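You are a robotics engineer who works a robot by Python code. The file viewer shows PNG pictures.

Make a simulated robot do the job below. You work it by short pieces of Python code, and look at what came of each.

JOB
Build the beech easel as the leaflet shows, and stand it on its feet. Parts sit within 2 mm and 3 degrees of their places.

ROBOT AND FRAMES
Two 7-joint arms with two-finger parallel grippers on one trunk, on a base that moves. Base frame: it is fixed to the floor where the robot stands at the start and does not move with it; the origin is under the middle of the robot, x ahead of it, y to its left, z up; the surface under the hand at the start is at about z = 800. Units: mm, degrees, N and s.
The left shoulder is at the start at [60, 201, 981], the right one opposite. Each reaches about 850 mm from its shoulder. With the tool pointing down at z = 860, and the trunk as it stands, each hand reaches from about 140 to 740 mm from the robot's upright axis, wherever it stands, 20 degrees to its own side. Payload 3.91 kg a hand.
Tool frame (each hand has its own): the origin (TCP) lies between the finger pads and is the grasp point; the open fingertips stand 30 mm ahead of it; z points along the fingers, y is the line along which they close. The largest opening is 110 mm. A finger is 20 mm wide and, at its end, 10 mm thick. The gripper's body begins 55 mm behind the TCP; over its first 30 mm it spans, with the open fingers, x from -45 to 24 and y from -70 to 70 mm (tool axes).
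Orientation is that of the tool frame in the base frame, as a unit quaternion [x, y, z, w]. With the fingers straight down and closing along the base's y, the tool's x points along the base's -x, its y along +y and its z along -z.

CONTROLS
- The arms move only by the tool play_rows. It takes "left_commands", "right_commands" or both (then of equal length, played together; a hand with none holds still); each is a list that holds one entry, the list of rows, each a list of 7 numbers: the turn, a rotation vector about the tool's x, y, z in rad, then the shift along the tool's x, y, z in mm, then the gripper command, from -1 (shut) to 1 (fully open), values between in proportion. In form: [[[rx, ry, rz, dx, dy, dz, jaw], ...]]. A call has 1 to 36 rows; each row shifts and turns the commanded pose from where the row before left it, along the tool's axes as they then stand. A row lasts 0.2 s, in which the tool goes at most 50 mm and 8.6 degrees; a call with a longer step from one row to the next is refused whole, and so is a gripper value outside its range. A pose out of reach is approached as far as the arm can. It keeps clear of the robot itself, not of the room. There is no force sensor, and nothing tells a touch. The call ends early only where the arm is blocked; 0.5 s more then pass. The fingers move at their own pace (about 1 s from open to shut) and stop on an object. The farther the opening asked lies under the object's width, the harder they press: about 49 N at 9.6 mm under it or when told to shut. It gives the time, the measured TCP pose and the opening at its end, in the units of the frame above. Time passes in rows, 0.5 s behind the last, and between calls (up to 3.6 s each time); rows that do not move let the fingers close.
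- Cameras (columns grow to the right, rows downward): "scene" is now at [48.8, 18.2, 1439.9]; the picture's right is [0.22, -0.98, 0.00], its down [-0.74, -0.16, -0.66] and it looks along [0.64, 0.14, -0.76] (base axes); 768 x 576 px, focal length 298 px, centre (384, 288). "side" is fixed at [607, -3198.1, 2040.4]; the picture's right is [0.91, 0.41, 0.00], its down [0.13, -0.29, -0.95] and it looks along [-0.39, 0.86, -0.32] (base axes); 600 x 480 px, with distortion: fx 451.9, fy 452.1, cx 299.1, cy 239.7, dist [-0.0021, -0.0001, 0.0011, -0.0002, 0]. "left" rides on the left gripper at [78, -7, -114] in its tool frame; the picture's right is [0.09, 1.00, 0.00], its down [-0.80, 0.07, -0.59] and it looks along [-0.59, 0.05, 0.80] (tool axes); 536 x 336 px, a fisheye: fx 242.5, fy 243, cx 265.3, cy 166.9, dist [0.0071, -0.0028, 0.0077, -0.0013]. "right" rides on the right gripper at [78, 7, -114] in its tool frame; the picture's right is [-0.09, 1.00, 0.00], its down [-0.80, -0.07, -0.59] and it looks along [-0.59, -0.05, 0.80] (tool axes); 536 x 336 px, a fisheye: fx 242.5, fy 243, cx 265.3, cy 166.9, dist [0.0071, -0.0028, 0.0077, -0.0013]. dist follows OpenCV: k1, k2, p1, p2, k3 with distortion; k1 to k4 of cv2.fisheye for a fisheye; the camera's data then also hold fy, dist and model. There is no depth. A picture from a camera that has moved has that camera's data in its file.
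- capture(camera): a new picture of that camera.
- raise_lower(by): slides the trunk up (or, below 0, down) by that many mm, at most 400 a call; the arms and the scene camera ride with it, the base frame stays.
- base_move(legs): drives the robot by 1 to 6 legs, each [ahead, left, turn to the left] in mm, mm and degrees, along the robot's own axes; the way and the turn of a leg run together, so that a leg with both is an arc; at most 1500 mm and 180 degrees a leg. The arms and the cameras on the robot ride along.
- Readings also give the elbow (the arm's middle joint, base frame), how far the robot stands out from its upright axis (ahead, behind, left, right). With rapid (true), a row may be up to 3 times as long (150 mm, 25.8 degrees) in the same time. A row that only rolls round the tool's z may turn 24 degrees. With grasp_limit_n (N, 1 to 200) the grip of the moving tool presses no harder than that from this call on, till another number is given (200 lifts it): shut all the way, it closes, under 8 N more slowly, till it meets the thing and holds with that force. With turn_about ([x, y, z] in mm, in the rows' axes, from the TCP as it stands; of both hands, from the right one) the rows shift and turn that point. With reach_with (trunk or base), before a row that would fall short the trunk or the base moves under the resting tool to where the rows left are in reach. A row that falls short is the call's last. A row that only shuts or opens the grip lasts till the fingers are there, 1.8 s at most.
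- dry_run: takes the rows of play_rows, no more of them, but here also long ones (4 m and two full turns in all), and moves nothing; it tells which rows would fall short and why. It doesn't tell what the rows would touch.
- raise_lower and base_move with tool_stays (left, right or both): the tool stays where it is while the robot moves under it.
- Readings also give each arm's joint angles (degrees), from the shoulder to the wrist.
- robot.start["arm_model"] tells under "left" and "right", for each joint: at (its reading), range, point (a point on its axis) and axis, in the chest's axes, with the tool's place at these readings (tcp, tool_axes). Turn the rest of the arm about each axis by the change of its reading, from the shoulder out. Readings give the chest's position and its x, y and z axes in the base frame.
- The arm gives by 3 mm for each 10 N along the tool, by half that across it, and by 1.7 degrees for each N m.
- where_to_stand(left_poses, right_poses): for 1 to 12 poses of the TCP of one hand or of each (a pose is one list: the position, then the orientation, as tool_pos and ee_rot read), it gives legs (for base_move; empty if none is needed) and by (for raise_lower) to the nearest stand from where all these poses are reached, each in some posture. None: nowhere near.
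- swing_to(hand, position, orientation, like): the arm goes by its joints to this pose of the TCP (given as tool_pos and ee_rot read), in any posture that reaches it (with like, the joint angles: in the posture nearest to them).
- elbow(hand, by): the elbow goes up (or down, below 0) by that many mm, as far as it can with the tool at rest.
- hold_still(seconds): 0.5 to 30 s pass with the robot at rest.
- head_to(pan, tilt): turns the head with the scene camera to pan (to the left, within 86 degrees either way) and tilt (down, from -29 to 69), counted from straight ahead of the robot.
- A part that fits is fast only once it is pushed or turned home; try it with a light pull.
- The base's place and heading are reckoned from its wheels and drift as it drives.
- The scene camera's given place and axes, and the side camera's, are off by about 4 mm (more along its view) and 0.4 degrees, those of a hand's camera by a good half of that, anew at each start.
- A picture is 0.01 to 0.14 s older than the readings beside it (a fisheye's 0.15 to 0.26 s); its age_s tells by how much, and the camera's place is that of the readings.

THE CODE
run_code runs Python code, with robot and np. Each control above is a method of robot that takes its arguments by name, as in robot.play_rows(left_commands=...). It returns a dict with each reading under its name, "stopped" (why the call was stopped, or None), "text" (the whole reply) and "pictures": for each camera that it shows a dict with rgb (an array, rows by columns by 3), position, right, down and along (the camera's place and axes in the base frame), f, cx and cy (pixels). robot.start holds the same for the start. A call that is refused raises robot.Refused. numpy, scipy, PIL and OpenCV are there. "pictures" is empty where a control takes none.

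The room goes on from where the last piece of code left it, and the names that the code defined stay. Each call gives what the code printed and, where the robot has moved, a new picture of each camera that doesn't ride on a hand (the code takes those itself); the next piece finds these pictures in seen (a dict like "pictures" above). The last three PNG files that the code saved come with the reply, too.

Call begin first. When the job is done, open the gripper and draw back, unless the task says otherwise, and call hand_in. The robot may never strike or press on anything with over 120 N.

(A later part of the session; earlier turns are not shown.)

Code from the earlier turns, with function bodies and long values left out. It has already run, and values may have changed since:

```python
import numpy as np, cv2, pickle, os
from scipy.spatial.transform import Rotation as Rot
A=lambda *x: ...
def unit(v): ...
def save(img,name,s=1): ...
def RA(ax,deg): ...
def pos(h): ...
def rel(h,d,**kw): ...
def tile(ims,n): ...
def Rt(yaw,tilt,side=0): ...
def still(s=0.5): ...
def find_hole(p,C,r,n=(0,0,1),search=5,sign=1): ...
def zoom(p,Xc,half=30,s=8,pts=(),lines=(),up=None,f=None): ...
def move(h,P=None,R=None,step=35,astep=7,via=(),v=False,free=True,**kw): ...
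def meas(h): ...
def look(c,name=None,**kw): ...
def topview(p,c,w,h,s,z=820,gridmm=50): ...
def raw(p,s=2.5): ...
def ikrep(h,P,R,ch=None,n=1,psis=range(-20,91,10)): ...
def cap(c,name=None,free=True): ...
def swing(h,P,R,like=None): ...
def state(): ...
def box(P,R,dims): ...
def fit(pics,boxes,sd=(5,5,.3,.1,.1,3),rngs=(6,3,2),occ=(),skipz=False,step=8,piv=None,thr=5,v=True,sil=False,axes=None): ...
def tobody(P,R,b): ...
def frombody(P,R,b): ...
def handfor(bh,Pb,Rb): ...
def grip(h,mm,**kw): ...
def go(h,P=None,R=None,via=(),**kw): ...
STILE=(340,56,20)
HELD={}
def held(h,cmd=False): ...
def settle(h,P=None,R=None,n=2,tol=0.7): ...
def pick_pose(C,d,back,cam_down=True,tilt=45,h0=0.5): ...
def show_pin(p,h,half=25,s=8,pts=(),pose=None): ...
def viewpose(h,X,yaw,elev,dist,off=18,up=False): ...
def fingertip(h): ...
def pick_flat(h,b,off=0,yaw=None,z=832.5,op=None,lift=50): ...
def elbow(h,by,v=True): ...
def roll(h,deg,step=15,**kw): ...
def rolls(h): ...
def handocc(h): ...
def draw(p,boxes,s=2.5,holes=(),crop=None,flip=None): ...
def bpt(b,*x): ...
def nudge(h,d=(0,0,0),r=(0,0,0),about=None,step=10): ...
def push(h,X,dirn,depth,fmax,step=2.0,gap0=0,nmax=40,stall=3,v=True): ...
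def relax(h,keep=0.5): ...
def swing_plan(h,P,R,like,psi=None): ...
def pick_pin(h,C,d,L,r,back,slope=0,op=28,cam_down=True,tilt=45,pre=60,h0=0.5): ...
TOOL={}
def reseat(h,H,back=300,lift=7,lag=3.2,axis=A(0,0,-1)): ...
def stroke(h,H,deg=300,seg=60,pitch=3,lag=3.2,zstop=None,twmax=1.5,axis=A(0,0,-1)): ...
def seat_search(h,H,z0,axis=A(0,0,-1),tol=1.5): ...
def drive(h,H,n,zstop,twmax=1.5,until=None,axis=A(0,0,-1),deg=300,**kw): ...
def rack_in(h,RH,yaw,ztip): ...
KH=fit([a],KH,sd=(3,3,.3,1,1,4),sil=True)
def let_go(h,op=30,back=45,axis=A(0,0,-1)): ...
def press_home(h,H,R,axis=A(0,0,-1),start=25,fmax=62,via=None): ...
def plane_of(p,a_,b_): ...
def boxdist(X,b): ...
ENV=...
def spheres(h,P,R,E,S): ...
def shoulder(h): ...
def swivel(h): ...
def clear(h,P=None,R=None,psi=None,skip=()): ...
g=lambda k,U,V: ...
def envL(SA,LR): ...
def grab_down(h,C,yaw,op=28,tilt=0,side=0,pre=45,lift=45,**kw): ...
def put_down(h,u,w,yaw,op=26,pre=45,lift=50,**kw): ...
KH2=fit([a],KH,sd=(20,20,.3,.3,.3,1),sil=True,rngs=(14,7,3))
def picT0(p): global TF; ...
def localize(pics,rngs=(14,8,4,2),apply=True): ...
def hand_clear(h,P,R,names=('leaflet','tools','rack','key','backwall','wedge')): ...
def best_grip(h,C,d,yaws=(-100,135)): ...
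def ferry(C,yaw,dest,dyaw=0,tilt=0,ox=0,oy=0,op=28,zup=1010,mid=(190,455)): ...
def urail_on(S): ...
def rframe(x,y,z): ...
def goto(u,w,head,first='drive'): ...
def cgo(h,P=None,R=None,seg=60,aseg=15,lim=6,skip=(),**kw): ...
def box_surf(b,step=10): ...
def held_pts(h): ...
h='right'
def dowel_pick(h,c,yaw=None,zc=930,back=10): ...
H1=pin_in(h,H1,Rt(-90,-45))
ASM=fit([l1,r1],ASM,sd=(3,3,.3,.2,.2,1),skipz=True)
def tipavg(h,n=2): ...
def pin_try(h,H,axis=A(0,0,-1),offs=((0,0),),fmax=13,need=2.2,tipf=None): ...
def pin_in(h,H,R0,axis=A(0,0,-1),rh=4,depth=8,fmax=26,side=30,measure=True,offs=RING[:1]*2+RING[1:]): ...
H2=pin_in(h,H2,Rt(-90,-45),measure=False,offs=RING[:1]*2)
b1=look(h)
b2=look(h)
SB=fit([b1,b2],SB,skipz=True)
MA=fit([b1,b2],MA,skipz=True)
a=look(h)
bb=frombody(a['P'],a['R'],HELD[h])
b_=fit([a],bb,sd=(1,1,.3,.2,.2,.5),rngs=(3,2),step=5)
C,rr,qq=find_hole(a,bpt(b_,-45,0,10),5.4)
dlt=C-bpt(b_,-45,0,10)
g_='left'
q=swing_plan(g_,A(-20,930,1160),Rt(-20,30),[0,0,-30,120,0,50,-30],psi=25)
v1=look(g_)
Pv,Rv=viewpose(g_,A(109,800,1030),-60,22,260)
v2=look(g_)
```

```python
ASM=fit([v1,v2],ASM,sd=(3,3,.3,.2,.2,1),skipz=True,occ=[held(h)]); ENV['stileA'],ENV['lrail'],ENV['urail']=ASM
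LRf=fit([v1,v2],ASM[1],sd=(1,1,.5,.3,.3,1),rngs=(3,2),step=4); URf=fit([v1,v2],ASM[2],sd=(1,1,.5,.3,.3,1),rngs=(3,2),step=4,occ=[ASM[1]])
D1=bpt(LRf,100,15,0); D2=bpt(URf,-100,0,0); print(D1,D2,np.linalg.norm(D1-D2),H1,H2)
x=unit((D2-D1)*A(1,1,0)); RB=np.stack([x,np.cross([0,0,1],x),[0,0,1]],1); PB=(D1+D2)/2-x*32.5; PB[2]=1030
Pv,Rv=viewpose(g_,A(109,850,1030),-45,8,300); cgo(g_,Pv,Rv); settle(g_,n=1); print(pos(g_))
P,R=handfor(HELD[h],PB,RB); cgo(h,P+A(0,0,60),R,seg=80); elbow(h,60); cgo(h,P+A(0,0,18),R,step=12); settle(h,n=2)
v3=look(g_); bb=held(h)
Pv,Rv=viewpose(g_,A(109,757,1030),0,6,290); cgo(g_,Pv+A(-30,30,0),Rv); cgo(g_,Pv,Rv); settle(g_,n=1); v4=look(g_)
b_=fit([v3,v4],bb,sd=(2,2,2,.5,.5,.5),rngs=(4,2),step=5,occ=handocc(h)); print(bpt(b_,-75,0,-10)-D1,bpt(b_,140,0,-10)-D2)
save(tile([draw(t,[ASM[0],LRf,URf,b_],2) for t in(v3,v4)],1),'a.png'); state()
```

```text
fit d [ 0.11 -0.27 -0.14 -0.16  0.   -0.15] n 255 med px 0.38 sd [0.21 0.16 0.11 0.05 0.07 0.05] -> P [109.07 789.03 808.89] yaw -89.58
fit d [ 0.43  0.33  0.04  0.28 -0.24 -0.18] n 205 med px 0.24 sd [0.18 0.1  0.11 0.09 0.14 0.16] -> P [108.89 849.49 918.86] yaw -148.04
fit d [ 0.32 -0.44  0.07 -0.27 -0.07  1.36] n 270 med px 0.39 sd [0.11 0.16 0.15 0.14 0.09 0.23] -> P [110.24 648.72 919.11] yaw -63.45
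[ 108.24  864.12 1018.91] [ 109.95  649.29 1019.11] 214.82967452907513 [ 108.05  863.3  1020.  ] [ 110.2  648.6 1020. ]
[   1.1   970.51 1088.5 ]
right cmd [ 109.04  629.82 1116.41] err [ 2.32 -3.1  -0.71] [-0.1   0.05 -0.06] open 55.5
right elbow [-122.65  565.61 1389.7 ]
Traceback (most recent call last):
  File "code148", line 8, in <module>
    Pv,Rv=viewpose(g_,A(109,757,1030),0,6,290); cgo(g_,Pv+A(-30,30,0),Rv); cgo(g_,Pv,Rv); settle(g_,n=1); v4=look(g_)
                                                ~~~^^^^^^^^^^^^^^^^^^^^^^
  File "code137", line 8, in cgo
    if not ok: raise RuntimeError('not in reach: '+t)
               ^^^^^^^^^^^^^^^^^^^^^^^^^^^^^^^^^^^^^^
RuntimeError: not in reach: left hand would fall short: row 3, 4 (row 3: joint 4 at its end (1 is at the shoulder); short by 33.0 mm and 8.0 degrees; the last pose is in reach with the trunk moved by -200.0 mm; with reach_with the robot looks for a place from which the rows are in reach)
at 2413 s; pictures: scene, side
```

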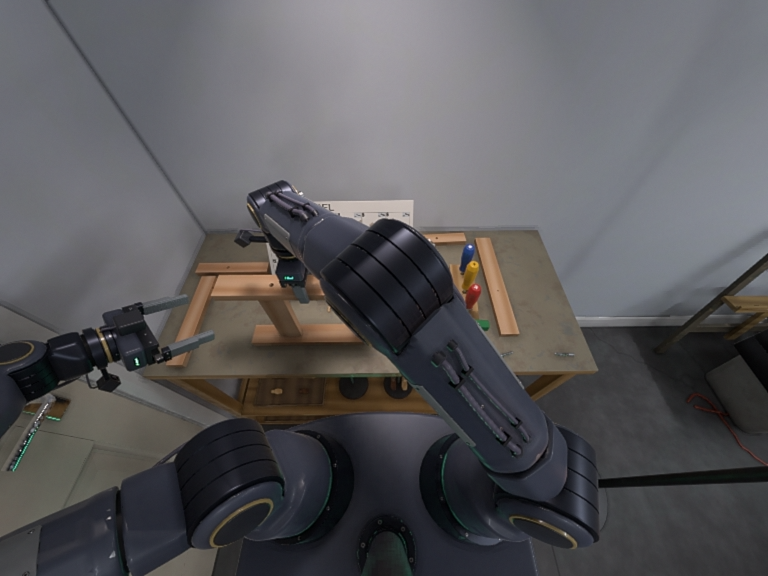

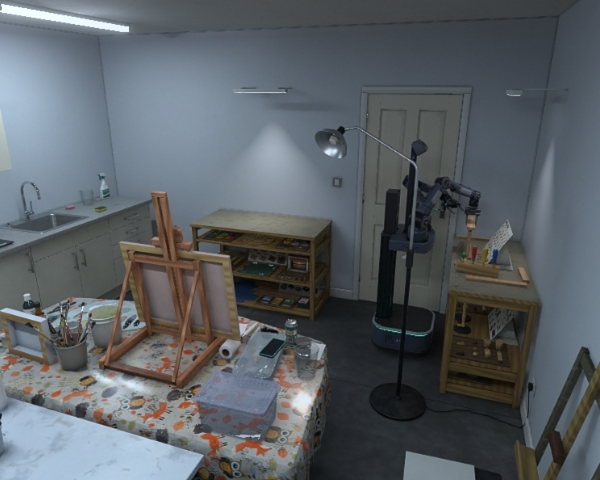

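```python
Pv,Rv=viewpose(g_,A(109,864,1030),-55,-12,250); print(Pv,ikrep(g_,Pv,Rv),hand_clear(g_,Pv,Rv,names=('leaflet','handle','leftwall','lrail')))
cgo(g_,Pv,Rv); settle(g_,n=1); v4=look(g_); o=look(h); bb=held(h)
b_=fit([v3,v4],bb,sd=(2,2,2,.5,.5,.5),rngs=(4,2),step=5,occ=handocc(h)+[LRf]); print(bpt(b_,-75,0,-10)-D1,bpt(b_,140,0,-10)-D2); print(bpt(bb,-75,0,-10)-D1,bpt(bb,140,0,-10)-D2)
save(tile([draw(t,[ASM[0],LRf,URf,b_],2) for t in(v3,v4,o)],1),'a.png')
save(tile([zoom(t,D+A(0,0,12),(35,25),8,pts=[D+A(0,0,11),bpt(b_,x_,0,-10)],up=(0,0,1)) for t in(v3,v4) for D,x_ in((D1,-75),(D2,140))],2),'b.png'); state()
```

```text
[  45.46  970.35 1041.04] l m33 psi40 [  96   44   47  102   36   71 -137] el[-281 1085 1287] 16.16406823723807
nearest (16, 'handle', 15, [45.0, 970.0, 1041.0])
fit d [-0.69 -0.11 -1.17  0.08 -0.36 -0.03] n 295 med px 0.11 sd [0.13 0.15 0.06 0.03 0.1  0.06] -> P [ 109.27  789.95 1046.28] yaw -89.79
[ 0.78  0.86 17.58] [-0.14  0.69 16.77]
[ 1.38  0.96 18.65] [ 0.56  0.79 18.12]
left [  44.91  968.93 1041.4 ] z [ 0.57 -0.81 -0.1 ] x [-0.06  0.08 -0.99] op 105.1 q [ -68.7  -69.9  -99.   102.7   -0.3   61.4 -105.3] el [-370.   1096.95 1149.4 ]
right [ 110.06  759.49 1067.8 ] z [-0. -0. -1.] x [-0.  1. -0.] op 55.5 q [-63.9  63.  -31.9  66.7  15.1  70.2 127.2] el [-125.95  577.89 1379.2 ]
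robot [-315.2   582.93   -0.08] chest z 1141.7999999999997 t 2417.8
at 2418 s; pictures: scene, side, a.png, b.png
```

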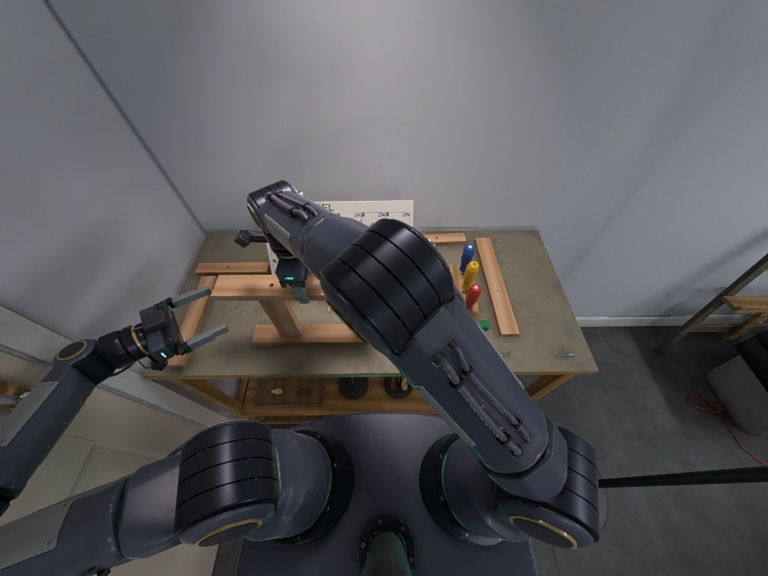

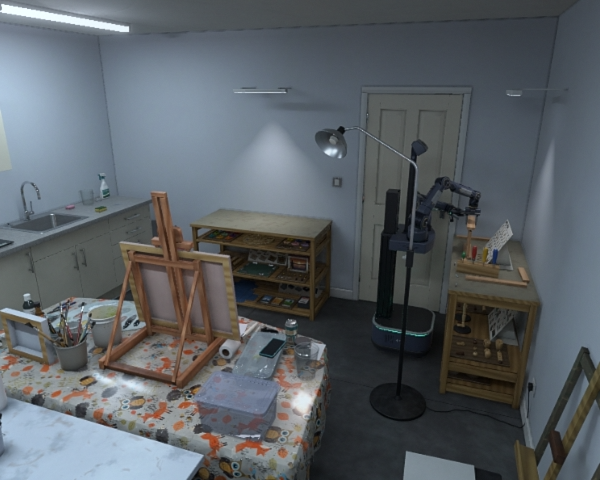

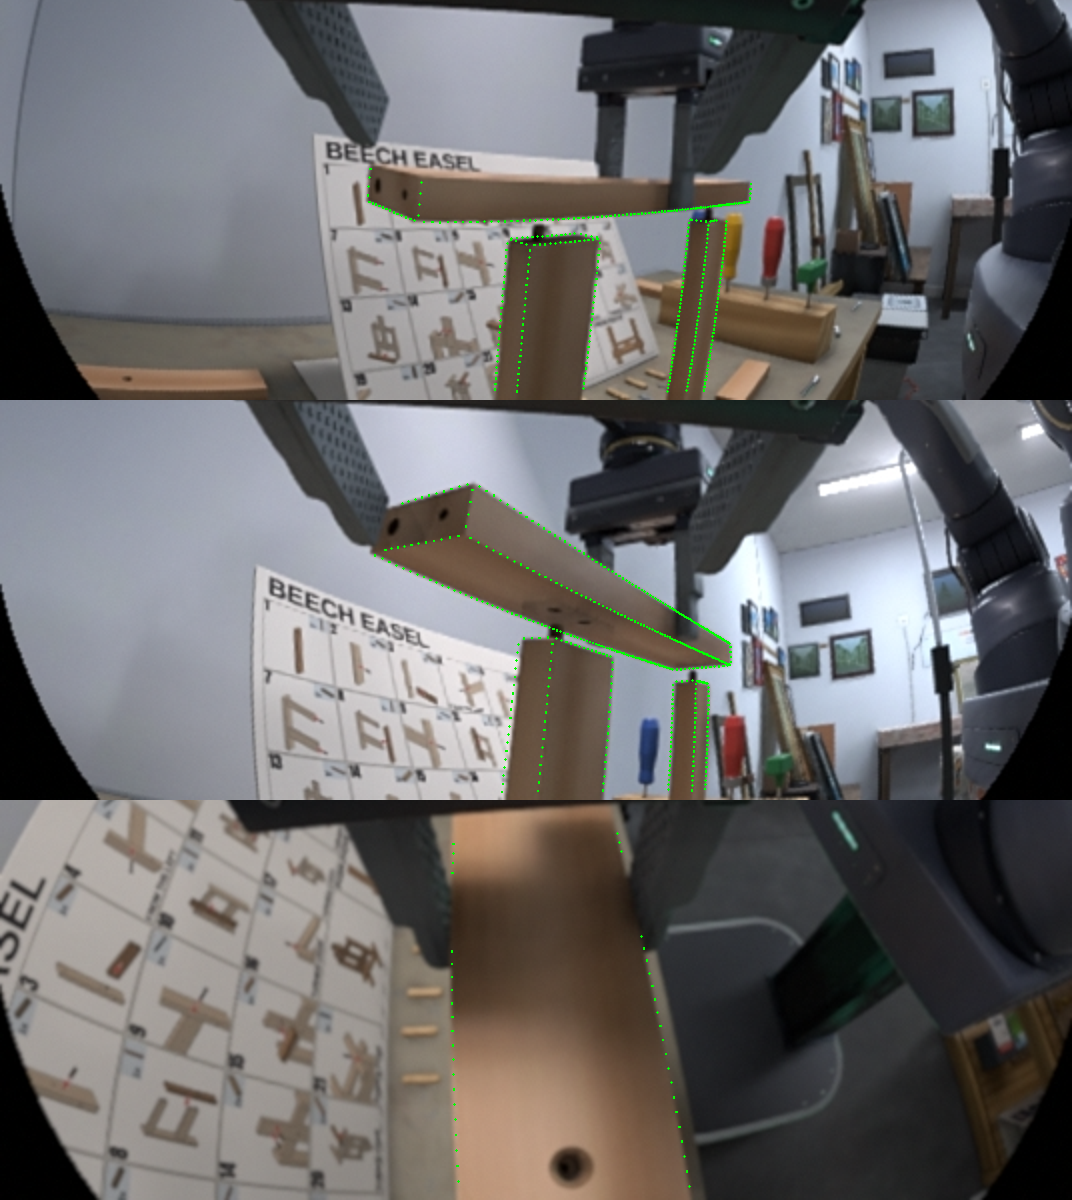

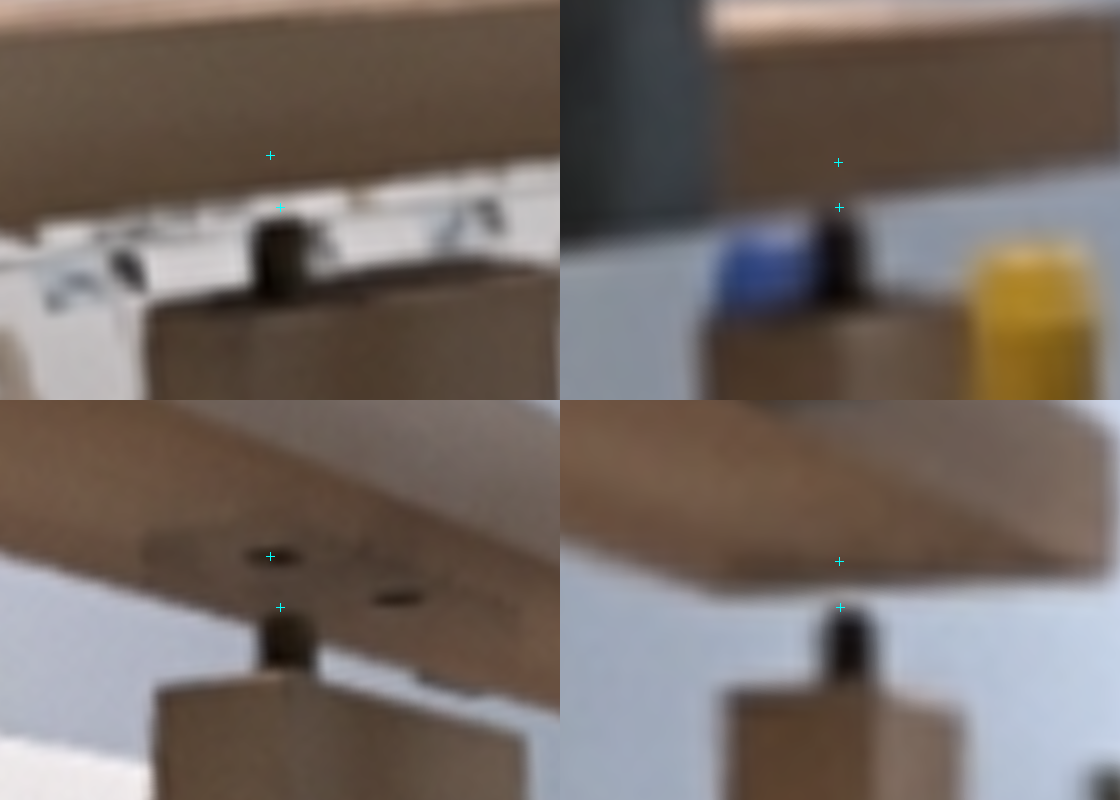

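```python
HELD[h]=tobody(*meas(h),b_)
def twoerr(h,x1,x2,D1,D2,n=2):
    es=[]
    for i in range(n):
        still(); b=held(h); es.append([bpt(b,*x1)-D1,bpt(b,*x2)-D2])
    return np.mean(es,0)
def twoalign(h,x1,x2,D1,D2,gap,axis=A(0,0,-1),n=4,tol=0.6):
    for i in range(n):
        e=twoerr(h,x1,x2,D1,D2)+axis*gap; print('  e',e[0],e[1])
        lat=e-np.outer(e@axis,axis)
        if np.abs(lat).max()<tol and np.abs(e@axis).max()<1.2: break
        L=D2-D1; r=-np.degrees(np.cross(L,e[1]-e[0])/(L@L))
        nudge(h,-e.mean(0)*.7,r*.8,about=(D1+D2)/2-axis*gap,step=4)
D1c=D1+A(-.3,-.3,0); D2c=D2+A(-.3,-.3,0)
twoalign(h,(-75,0,-10),(140,0,-10),D1c,D2c,13.5)
v5=look(g_); b_=held(h)
save(tile([zoom(t,D+A(0,0,12),(35,25),8,pts=[D+A(0,0,11),bpt(b_,x_,0,-10)],up=(0,0,1)) for t in(v5,) for D,x_ in((D1,-75),(D2,140))],2),'b.png')
```

```text
e [1.08 1.17 4.08] [0.16 0.99 3.26]
  e [-0.34 -0.07  0.98] [ 0.77 -0.23  0.9 ]
  e [ 0.12 -0.08 -0.27] [ 1.07 -0.25 -0.31]
  e [-0.76  0.55  1.41] [-1.49  0.37  0.58]
at 2427 s; pictures: scene, side, b.png
```

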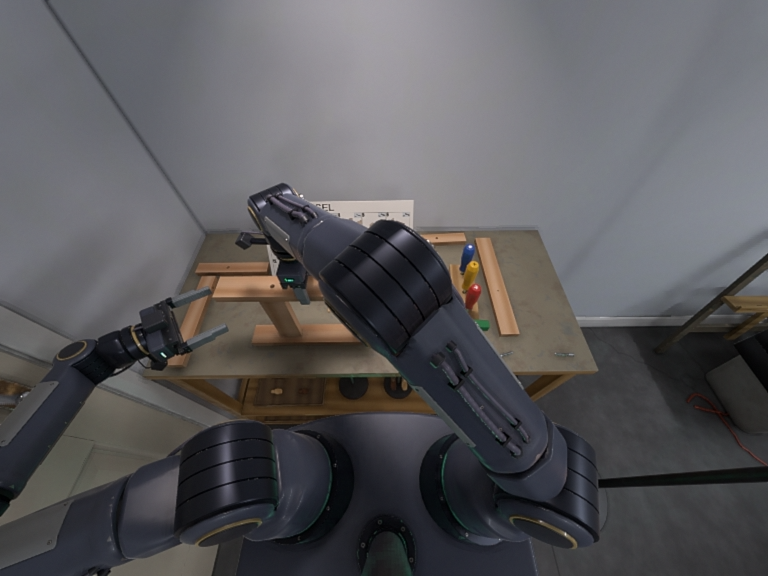

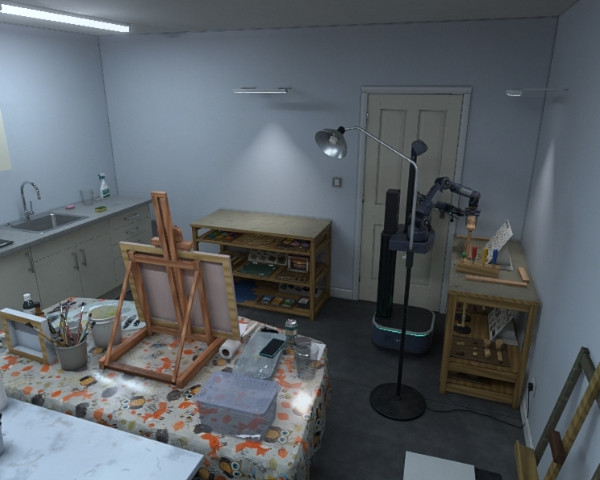

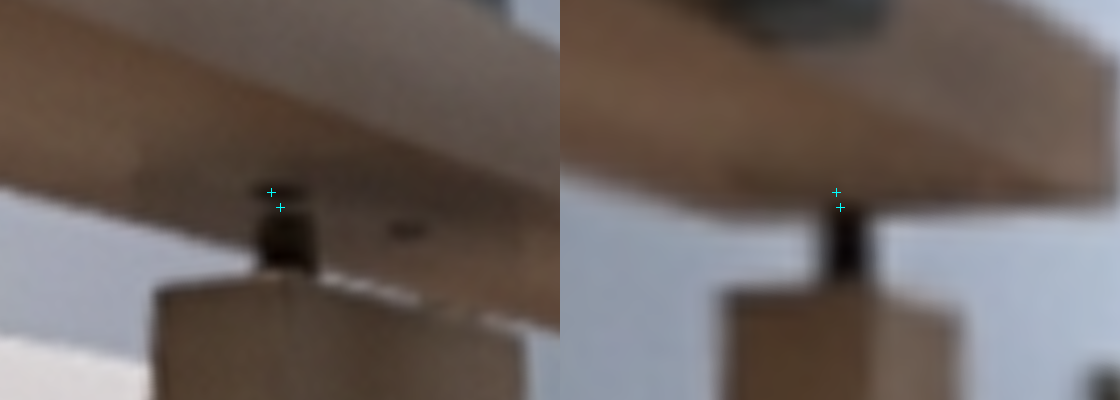

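```python
nudge(h,(-.4,-.3,0))
t=bpt(held(h),32.5,0,-10); got,F=push(h,t,(0,0,-1),7.5,24,step=1.5,gap0=t[2]-1019); relax(h,0.3)
v5=look(g_); b_=held(h); print(bpt(b_,-75,0,-10)-D1,bpt(b_,140,0,-10)-D2)
save(tile([zoom(t,D+A(0,0,12),(35,25),8,pts=[D+A(0,0,11),bpt(b_,x_,0,-10)],up=(0,0,1)) for t in(v5,) for D,x_ in((D1,-75),(D2,140))],2),'b.png')
```

```text
push 11.2:0N 10.1:1N 8.3:0N 7.3:1N 6.3:3N 6.5:9N 7.2:16N 6.8:19N 5.9:22N 5.3:24N | lat [ 0.13 -0.49  0.  ] rot [-0.04 -0.11  0.18]
[-0.59 -0.57  5.36] [-0.83 -0.74  5.25]
at 2439 s; pictures: scene, side, b.png
```

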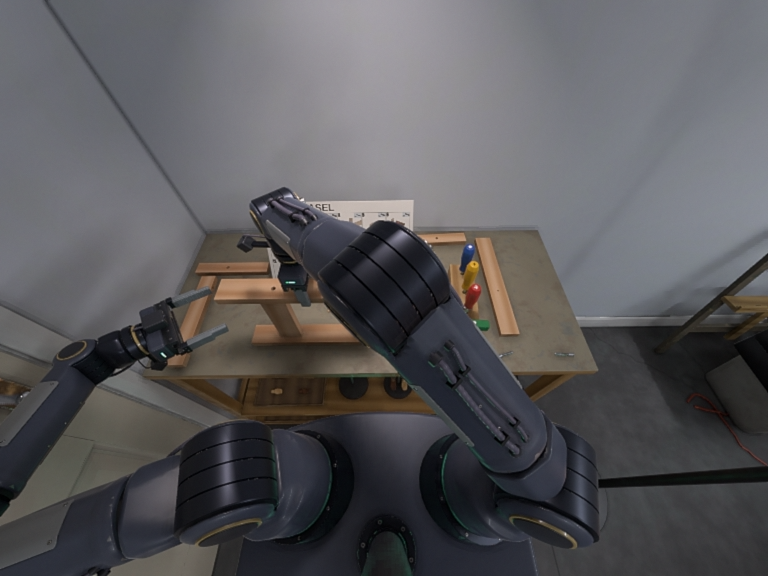

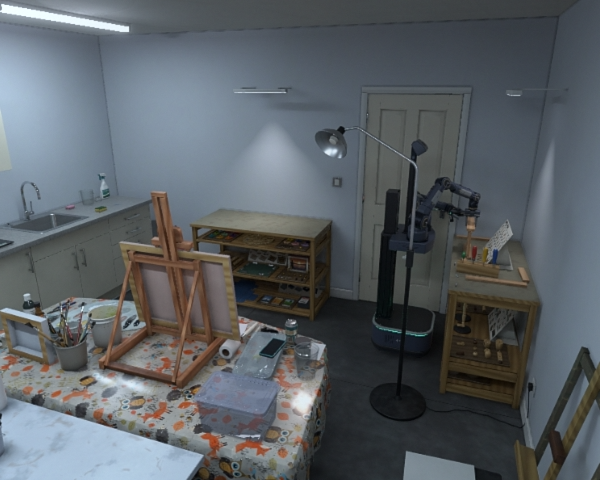

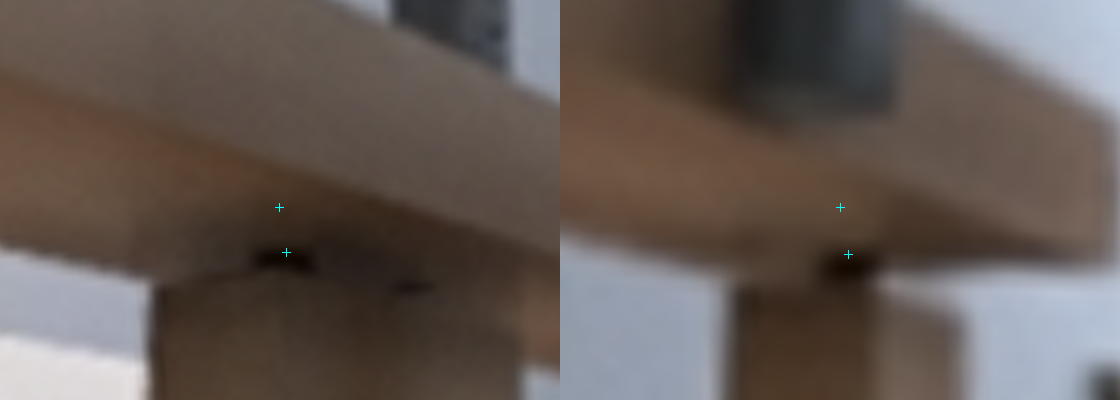

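```python
t=bpt(held(h),32.5,0,-10); got,F=push(h,t,(0,0,-1),7,60,step=2.5,gap0=t[2]-1019); relax(h,0.3)
grip(h,80); rel(h,(0,0,45),free=False); HELD[h]=None
v5=look(g_); im=[zoom(v5,D+A(0,0,12),(35,25),8,up=(0,0,1)) for D in(D1,D2)]
def press_at(h,X,R,fmax=58,axis=A(0,0,-1),start=8,depth=16):
    P=A(X)-axis*(30+start); go(h,P-axis*18,R); go(h,P,R,step=10); settle(h,n=1); t=fingertip(h); g=-(t-X)@axis
    got,F=push(h,t,axis,depth,fmax,step=3,gap0=g); move(h,P-axis*25,R,free=False,step=15); return g-got
grip(h,0); cgo(h,A(110,665,1105),Rt(-60,0)); press_at(h,D2+A(0,8,20),Rt(-60,0))
cgo(h,A(110,520,1120),Rt(-20,0)); v6=look(g_); im+=[zoom(v6,D+A(0,0,12),(35,25),8,up=(0,0,1)) for D in(D1,D2)]
save(tile(im,2),'b.png')
```

```text
push 5.3:8N 5.3:16N 5.3:24N 4.7:31N 2.9:33N 2.8:41N 1.5:45N 2.4:56N 0.8:59N -1.0:62N | lat [1.4  0.11 0.  ] rot [ 0.37 -0.32  0.11]
right opening 80.0 err [-1.14  1.9  -1.35]
right opening 0.1 err [-0.11  1.02 -3.15]
push 4.4:0N 2.2:0N 0.5:3N 0.4:13N -0.1:21N -0.2:31N 0.5:43N 0.6:53N 0.4:63N | lat [-0.11 -0.1   0.  ] rot [ 0.05 -0.39 -0.08]
right cmd [ 110.  520. 1120.] err [-2.48 -0.89 -2.6 ] [-0.05 -0.22 -0.02] open 0.1
at 2472 s; pictures: scene, side, b.png
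```

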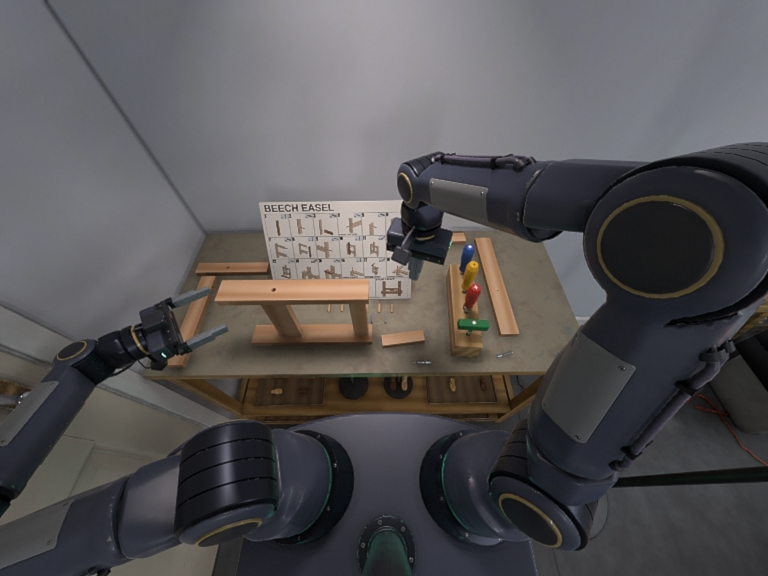

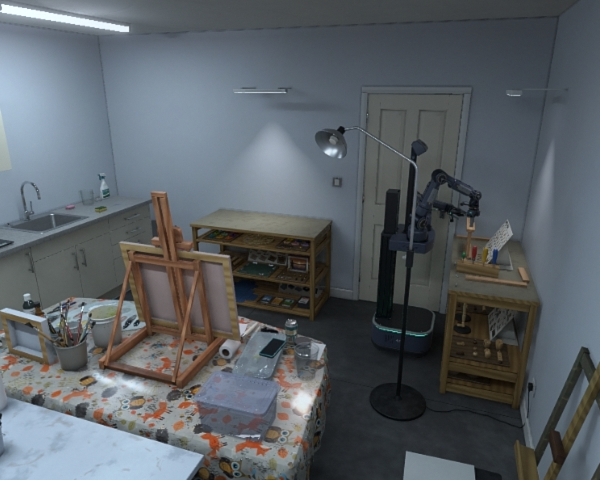

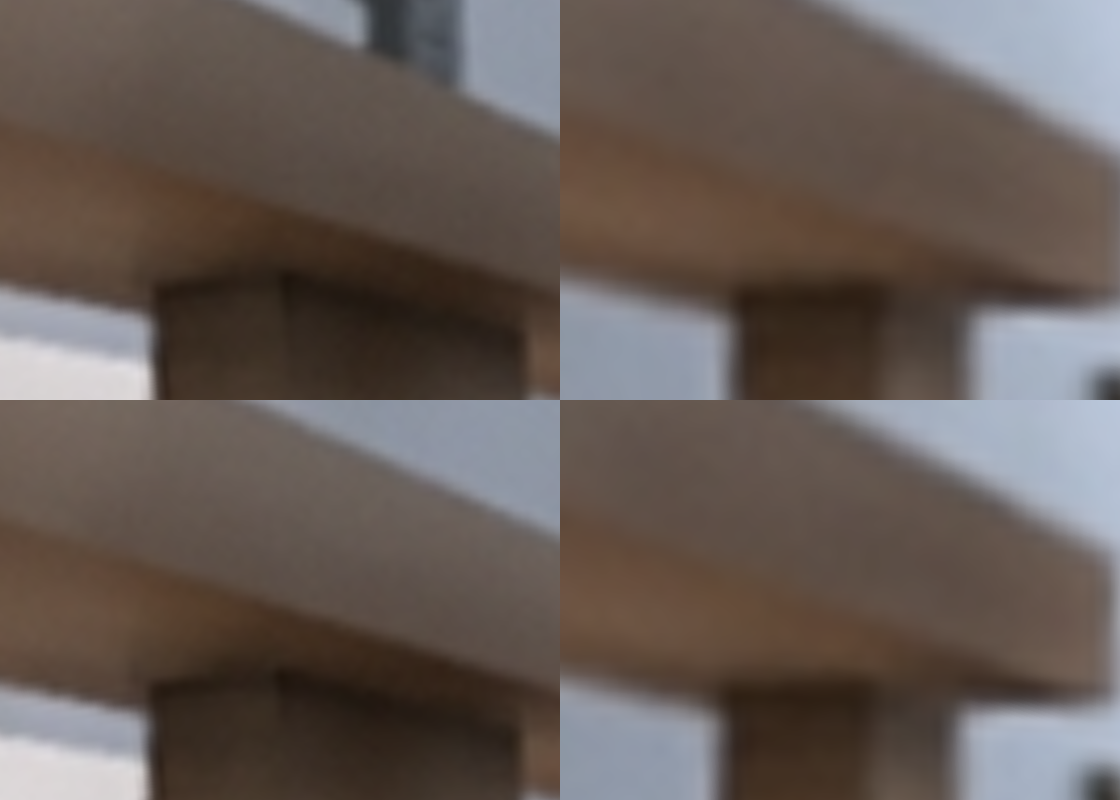

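```python
cgo(g_,A(20,990,1110),Rt(-40,50)); grip(g_,0); cgo(g_,A(108,880,1130),Rt(-20,0)); elbow(g_,60)
press_at(g_,D1+A(0,-5,20),Rt(-20,0)); grip(g_,100); cgo(g_,A(100,830,1140),Rt(-10,5)); settle(g_,n=1); v1=look(g_)
SBw=box(PB-A(0,0,.5),RB,STILE); FR=fit([v1],[ASM[0],ASM[1],ASM[2],SBw],sd=(3,3,.2,.1,.1,1),skipz=True); ENV['stileB']=FR[3]
HS=find_hole(v1,bpt(FR[3],-45,0,10),5.2); print(HS,bpt(FR[3],-45,0,10)); HS=HS[0]
cgo(g_,A(20,1000,1140),Rt(-25,20))
grip(h,80); cgo(h,A(60,200,1080),Rt(0,0),seg=90); cgo(h,A(70,110,900),Rt(0,0),seg=80); settle(h,n=1); b1=look(h)
save(topview(b1,(50,85),100,60,8,z=804.5,gridmm=10),'a.png'); save(draw(v1,FR,2),'b.png'); state()
```

```text
left opening 0.0 err [-0.19  1.27 -1.1 ]
left elbow [-167.63  808.84 1468.9 ]
left cmd [ 108.24  859.12 1094.91] err [ 2.27  2.82 -0.11] [0.25 0.06 0.21] open 0.0
push 4.7:0N 2.2:1N 0.7:6N 0.8:16N 1.0:27N 1.0:37N 1.0:47N 0.9:57N 0.8:67N | lat [0.96 0.27 0.  ] rot [-0.07 -0.18  0.  ]
left opening 99.6 err [ 0.2  -0.73 -0.21]
fit d [-0.14  0.61  0.48  0.09  0.17 -0.05] n 265 med px 0.22 sd [0.13 0.14 0.17 0.07 0.04 0.04] -> P [108.93 789.65 809.36] yaw -89.63
(array([ 109.32,  834.61, 1040.05]), 4.879552368459149, np.float32(0.89017415)) [ 109.04  834.46 1040.05]
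right opening 79.9 err [-1.66  0.75 -2.7 ]
left [  18.19  999.11 1139.3 ] z [ 0.31 -0.15 -0.94] x [-0.85  0.39 -0.34] op 99.6 q [-52.8 -29.2 -65.6 109.3 -35.9  65.  -32.4] el [-358.81 1005.16 1374.2 ]
right [ 71.24 110.67 900.4 ] z [-0.  0. -1.] x [-1.  0.  0.] op 79.9 q [ 19.   38.5 -27.6  98.9   2.5  32.8 -41.2] el [ -57.31  220.67 1368.6 ]
robot [-315.2   582.93   -0.08] chest z 1142.0999999999997 t 2516.9
at 2517 s; pictures: scene, side, a.png, b.png
```

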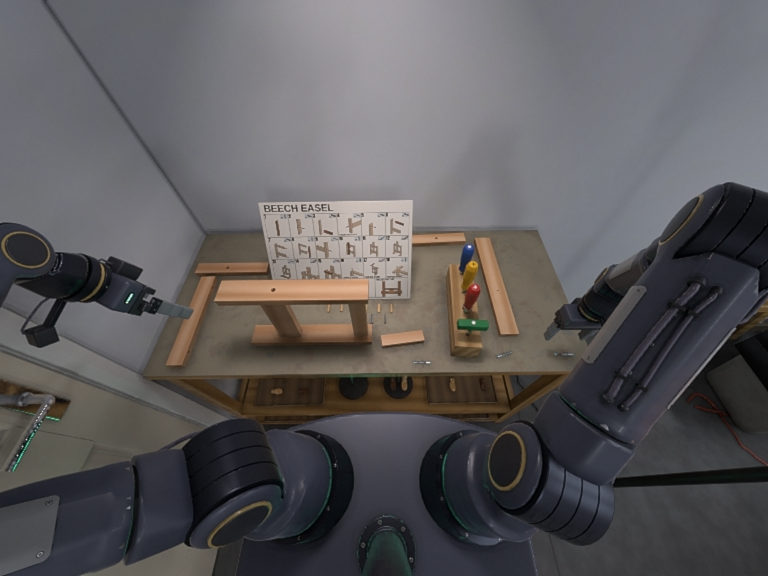

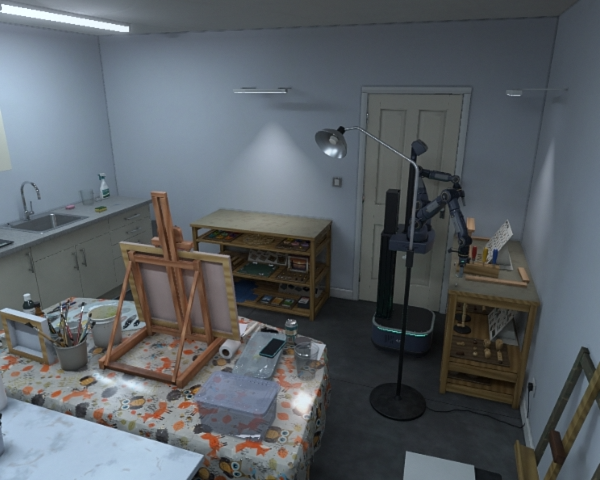

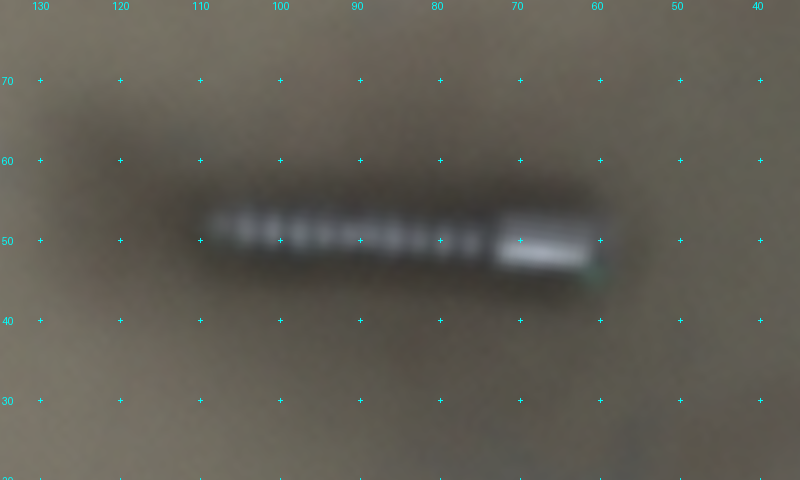

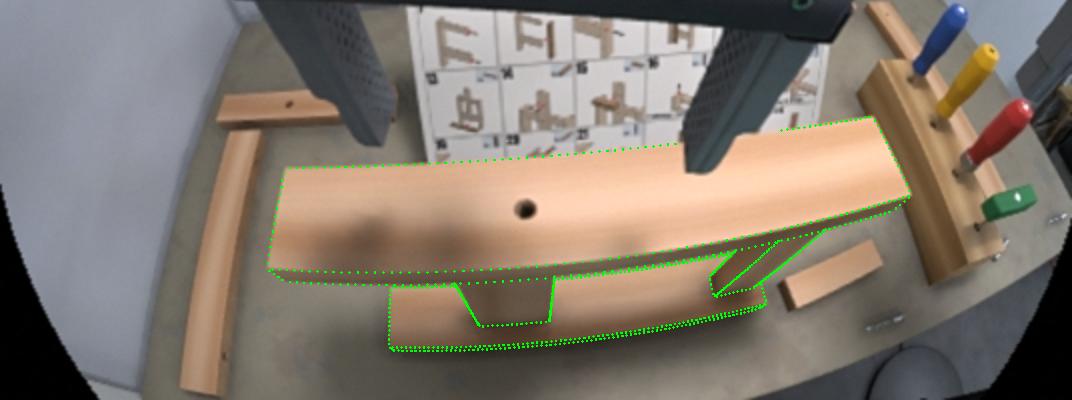

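```python
C=A(50.5,84,804); d=unit([0.05,1,0]); P,R=pick_pose(C,d,14)
cgo(h,P+A(0,0,90),R,seg=80)
a2=pick_pin(h,C,d,50,3.5,14,slope=2,pre=40); save(show_pin(a2,h),'a.png')
cgo(h,A(60,100,1000),Rt(60,20),seg=80); cgo(h,A(80,300,1130),Rt(0,0),seg=80); cgo(h,A(109,600,1140),Rt(-70,-25),seg=80); elbow(h,80)
cgo(h,A(109,780,1120),Rt(-90,-45),seg=80); elbow(h,60); state()
H=pin_in(h,HS,Rt(-90,-45),rh=5,depth=19,fmax=8)
```

```text
right opening 27.7 err [1.68 1.06 0.22]
down [ 1.65 -0.39 -0.88]
right opening 10.9 err [1.36 0.78 0.22]
right opening 5.3 err [ 3.74  0.4  -0.18]
[array([-2.78,  0.  , 37.05]), array([-0.68,  0.  ,  0.73]), 50, 3.5]
opening 5.3
right elbow [-115.17  382.84 1451.7 ]
right elbow [-103.61  473.03 1430.8 ]
left [  18.02  999.62 1140.9 ] z [ 0.31 -0.15 -0.94] x [-0.85  0.39 -0.34] op 99.6 q [-52.7 -29.2 -65.3 109.3 -35.8  65.2 -32.3] el [-354.52 1003.63 1373.7 ]
right [ 108.98  779.82 1118.9 ] z [-0.    0.71 -0.71] x [0.   0.71 0.71] op 5.3 q [-51.3  45.7 -20.1  89.7  54.1  42.8  89. ] el [-103.61  473.03 1430.8 ]
robot [-315.2   582.93   -0.08] chest z 1141.8999999999999 t 2552.1
hole [ 109.08  834.12 1040.05] d [-0.23 -0.48  0.  ] r 4.3 q 0.53
push 2.5:1N 1.3:2N -0.8:0N -1.8:2N -2.3:6N -4.5:3N | lat [-0.92 -0.8   0.  ] rot [-0.62  0.09 -0.09]
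push -4.5:7N -7.8:2N -9.4:4N -11.9:2N -13.1:5N -16.7:0N -18.2:0N -21.2:0N | lat [-0.24  0.89  0.  ] rot [-0.19  0.04 -0.  ]
at 2579 s; pictures: scene, side, a.png, pin.png
```

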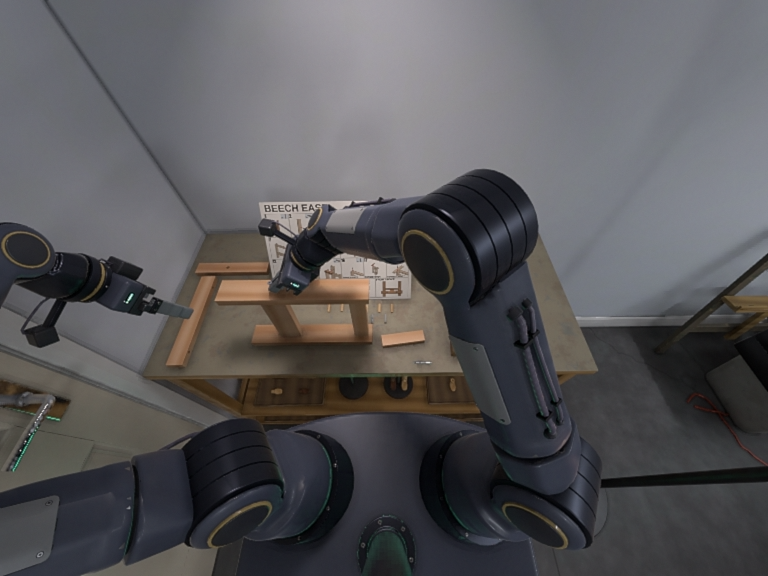

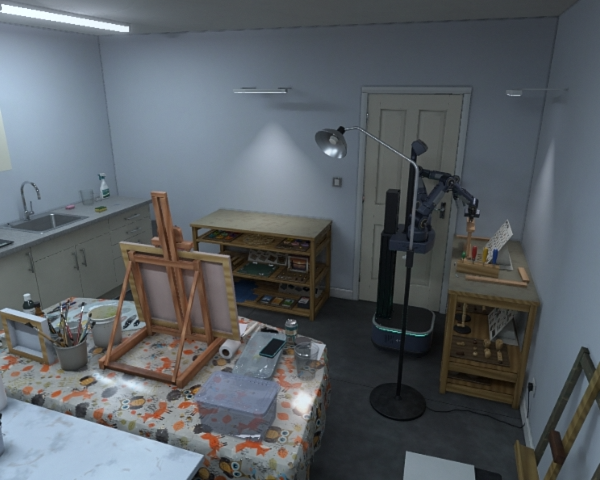

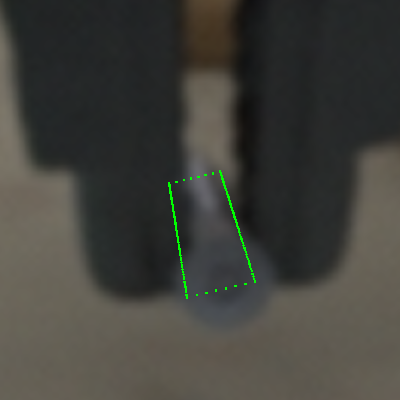

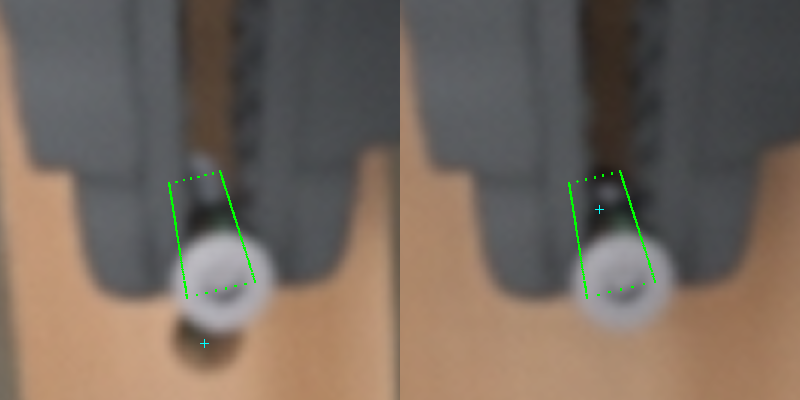

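```python
grip(h,12); let_go(h,30,50); a=look(h)
cgo(h,A(100,600,1150),Rt(-60,-20),seg=80); cgo(h,A(100,130,1120),Rt(20,15),seg=90); elbow(h,60)
print(KH, KH2 if 'KH2' in globals() else None)
cgo(g_,A(80,850,1170),Rt(-10,5),seg=90); v1=look(g_); cgo(g_,A(80,520,1140),Rt(-5,0),seg=90); elbow(g_,80); grip(g_,105); cgo(g_,A(90,364,1030),Rt(-4.9,0),seg=80); settle(g_,n=1); k1=look(g_)
KB=box(A(77.2,363,924),RA([0,0,1],85.1),(75,20,22)); KB=fit([k1],KB,sd=(3,3,1,.3,.3,4),step=3)
save(tile([draw(k1,[KB],2),raw(v1,2)],1),'a.png'); state()
```

```text
right opening 12.0 err [1.39 2.55 0.34]
right opening 30.4 err [1.5  2.64 0.54]
right elbow [-181.32  269.36 1453.6 ]
[array([ 77.94, 363.31, 924.02]), array([[ 0.09, -1.  ,  0.01],
       [ 1.  ,  0.09,  0.02],
       [-0.02,  0.01,  1.  ]]), array([-36.83,  -9.76, -10.96]), array([36.83,  9.76, 10.96])] [array([ 77.98, 363.86, 924.02]), array([[ 0.09, -1.  ,  0.01],
       [ 1.  ,  0.09,  0.02],
       [-0.02,  0.01,  1.  ]]), array([-36.83,  -9.76, -10.96]), array([36.83,  9.76, 10.96])]
left elbow [-157.24  698.46 1456.8 ]
left opening 105.5 err [-0.13 -0.33  0.62]
fit d [ 2.44 -1.31 -1.35 -0.01  0.14  0.46] n 81 med px 0.24 sd [0.16 0.12 0.54 0.29 0.26 0.2 ] -> P [ 79.64 361.69 922.65] yaw 85.56
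left [  90.88  365.02 1031.2 ] z [-0.   -0.01 -1.  ] x [-1.    0.09  0.  ] op 105.5 q [-61.4  66.  -21.1  65.8   7.4  65.5  41. ] el [-108.27  571.55 1363.9 ]
right [ 100.27  127.36 1119.5 ] z [ 0.24  0.09 -0.97] x [-0.91 -0.33 -0.26] op 30.4 q [ -3.2  12.2 -41.2  94.6   5.4  56.  -60.8] el [-183.89  267.25 1453.7 ]
robot [-315.2   582.93   -0.08] chest z 1142.9999999999998 t 2608.9
at 2609 s; pictures: scene, side, a.png
```

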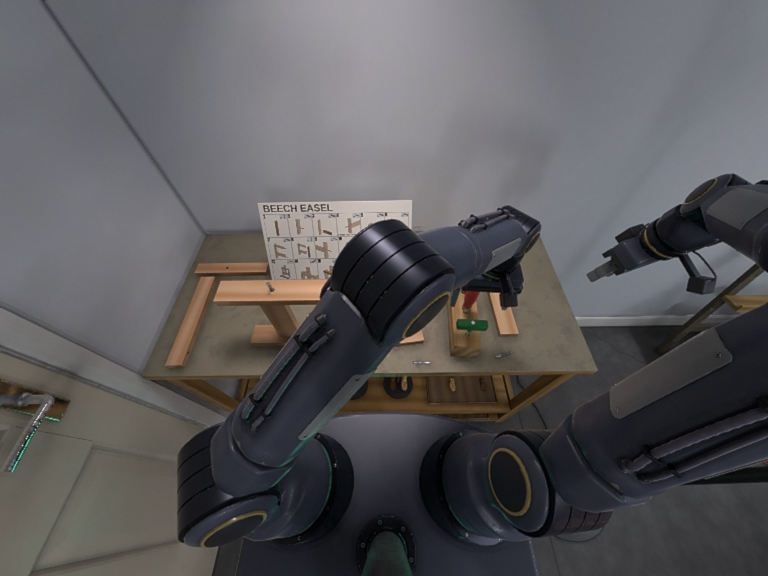

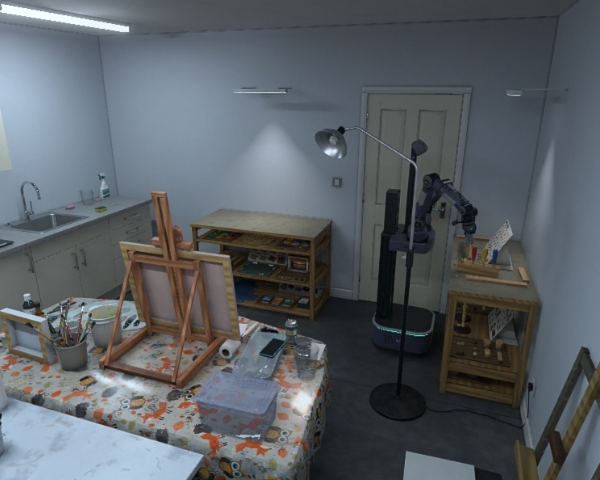

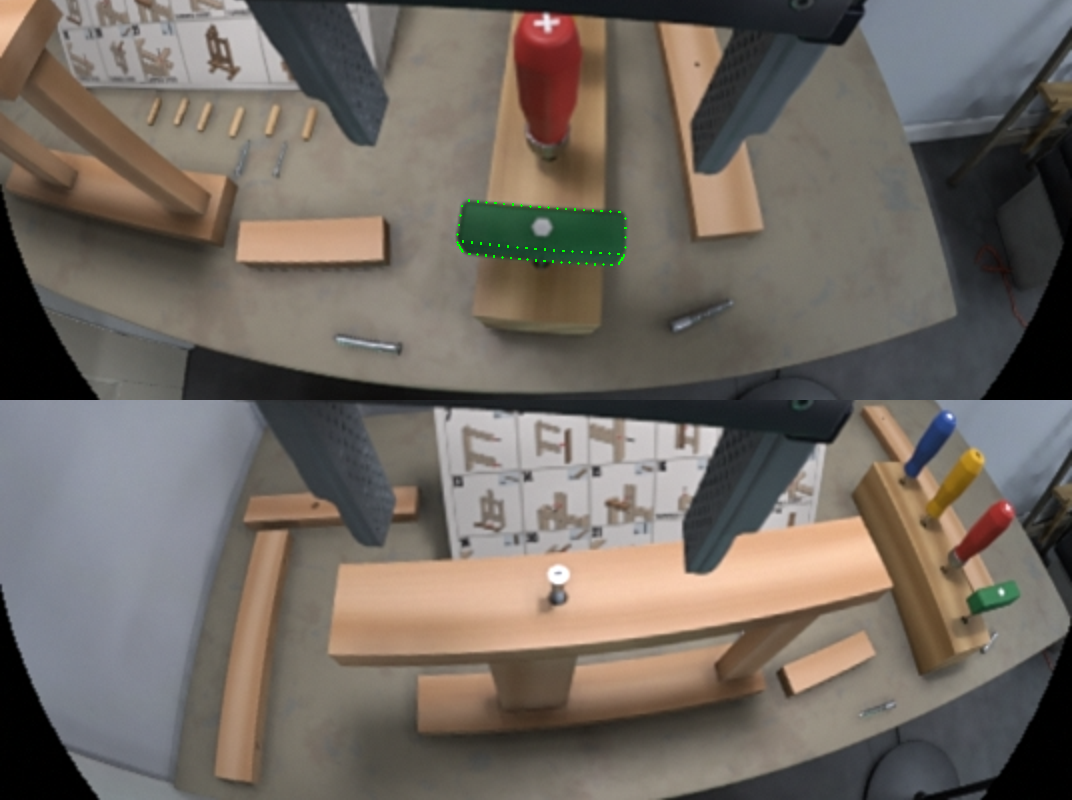

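```python
RHK=A(78.8,362.2,870)
Pk=A(79.0,362.0,938); Rk=Rt(-4.5,0)
go(g_,Pk+A(0,0,45),Rk); settle(g_,n=1); go(g_,Pk,Rk,step=12); settle(g_,Pk,Rk,n=1,tol=1.2); grip(g_,0); KGRIP=meas(g_)
rel(g_,(0,0,100),step=15,free=False); rel(g_,(0,0,110)); TOOL[g_]=[A(0,0,133.5),A(0,0,1)]
Tc=A(60,520,1040); cgo(g_,Tc+A(0,0,133.5),Rt(0,0),seg=80); elbow(g_,80); state(); print(rolls(g_))
grip(h,100); Pv,Rv=viewpose(h,Tc+A(0,0,15),75,0,215); print(Pv,ikrep(h,Pv,Rv),hand_clear(h,Pv,Rv))
```

```text
left opening 75.2 err [1.1  1.02 1.  ]
left elbow [-174.67  712.1  1466.9 ]
left [  60.74  521.1  1173.6 ] z [-0. -0. -1.] x [-1. -0.  0.] op 75.2 q [-64.4  34.5 -27.8  87.5   0.   74.   39.4] el [-174.67  712.1  1466.9 ]
right [ 100.1   127.77 1118.5 ] z [ 0.24  0.09 -0.97] x [-0.91 -0.33 -0.26] op 30.4 q [ -3.1  12.4 -41.2  94.5   5.6  55.9 -61. ] el [-181.46  267.47 1454.5 ]
robot [-315.2   582.93   -0.08] chest z 1142.7999999999997 t 2621.4
[]
right opening 100.1 err [ 0.79 -0.66  1.25]
[  45.38  437.89 1092.53] r m23 psi-10 [ -26   32  -60  129 -104  -87   21] el[ -93  350 1438] 104.7812977834385
at 2624 s; pictures: scene, side
```

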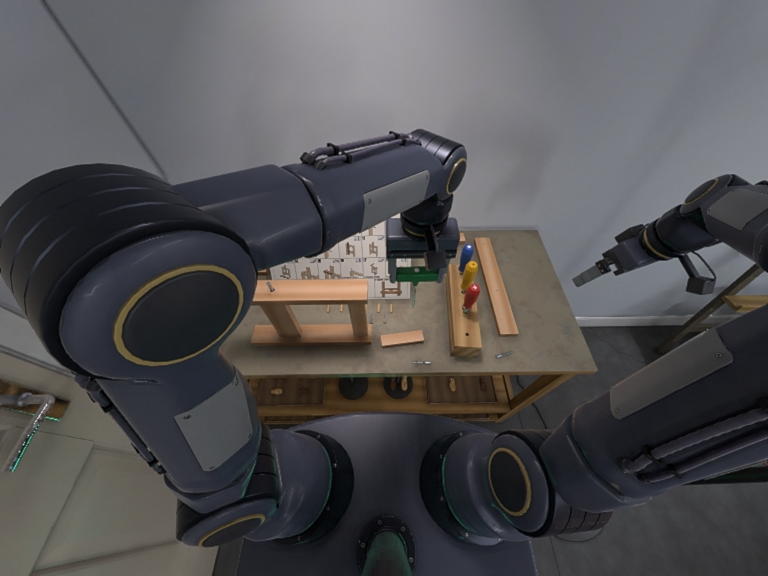

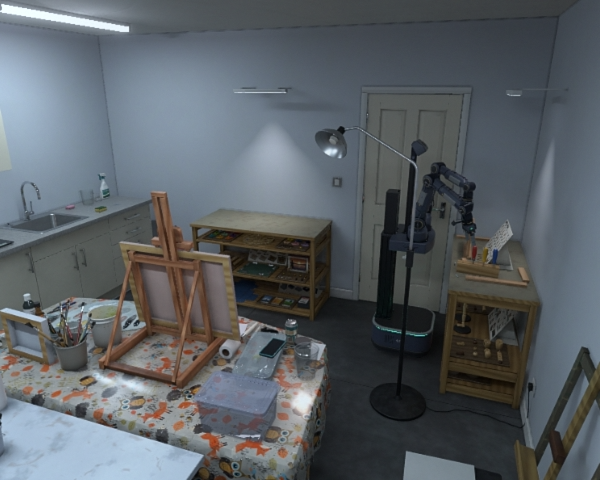

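```python
cgo(h,A(60,330,1110),Rt(60,50),seg=80); cgo(h,Pv,Rv); settle(h,n=1)
def tool_views(g_,h,rolls_=(90,-90,-90,-90),back=180):
    V=[]
    for r_ in rolls_:
        roll(g_,r_,step=23); still(); still(); p=cap(h); ps=[meas(g_),(still(),meas(g_))[1]]
        V.append((p,(np.mean([x[0] for x in ps],0),Rot.from_matrix([x[1] for x in ps]).mean().as_matrix())))
    if back: roll(g_,back,step=23)
    return V
KV=tool_views(g_,h)
def show_views(V,g_,half=(14,45),s=7):
    t,ax=TOOL[g_]; ims=[]
    for p,(P,R) in V:
        T=P+R@t; d=R@ax; n=unit(np.cross(d,T-p['position']))
        ims.append(zoom(p,T-d*35,half,s,pts=[T],lines=[(T+n*k*4,T-d*80+n*k*4) for k in(1,-1)],up=-d))
    return tile(ims,4)
save(show_views(KV,g_),'a.png'); state()
```

```text
left [  60.97  521.49 1174.7 ] z [-0. -0. -1.] x [-1.  0.  0.] op 75.2 q [-87.1  53.9 -73.2  87.3  32.5  82.   12.8] el [-240.89  593.61 1424.8 ]
right [  45.35  437.42 1093.3 ] z [ 0.24  0.92 -0.31] x [-0.08 -0.3  -0.95] op 100.1 q [   2.9   20.3  -24.7  129.1   67.7   69.6 -153.6] el [-140.06  260.56 1438.4 ]
robot [-315.2   582.93   -0.08] chest z 1142.4999999999998 t 2644.3
at 2644 s; pictures: scene, side, a.png
```

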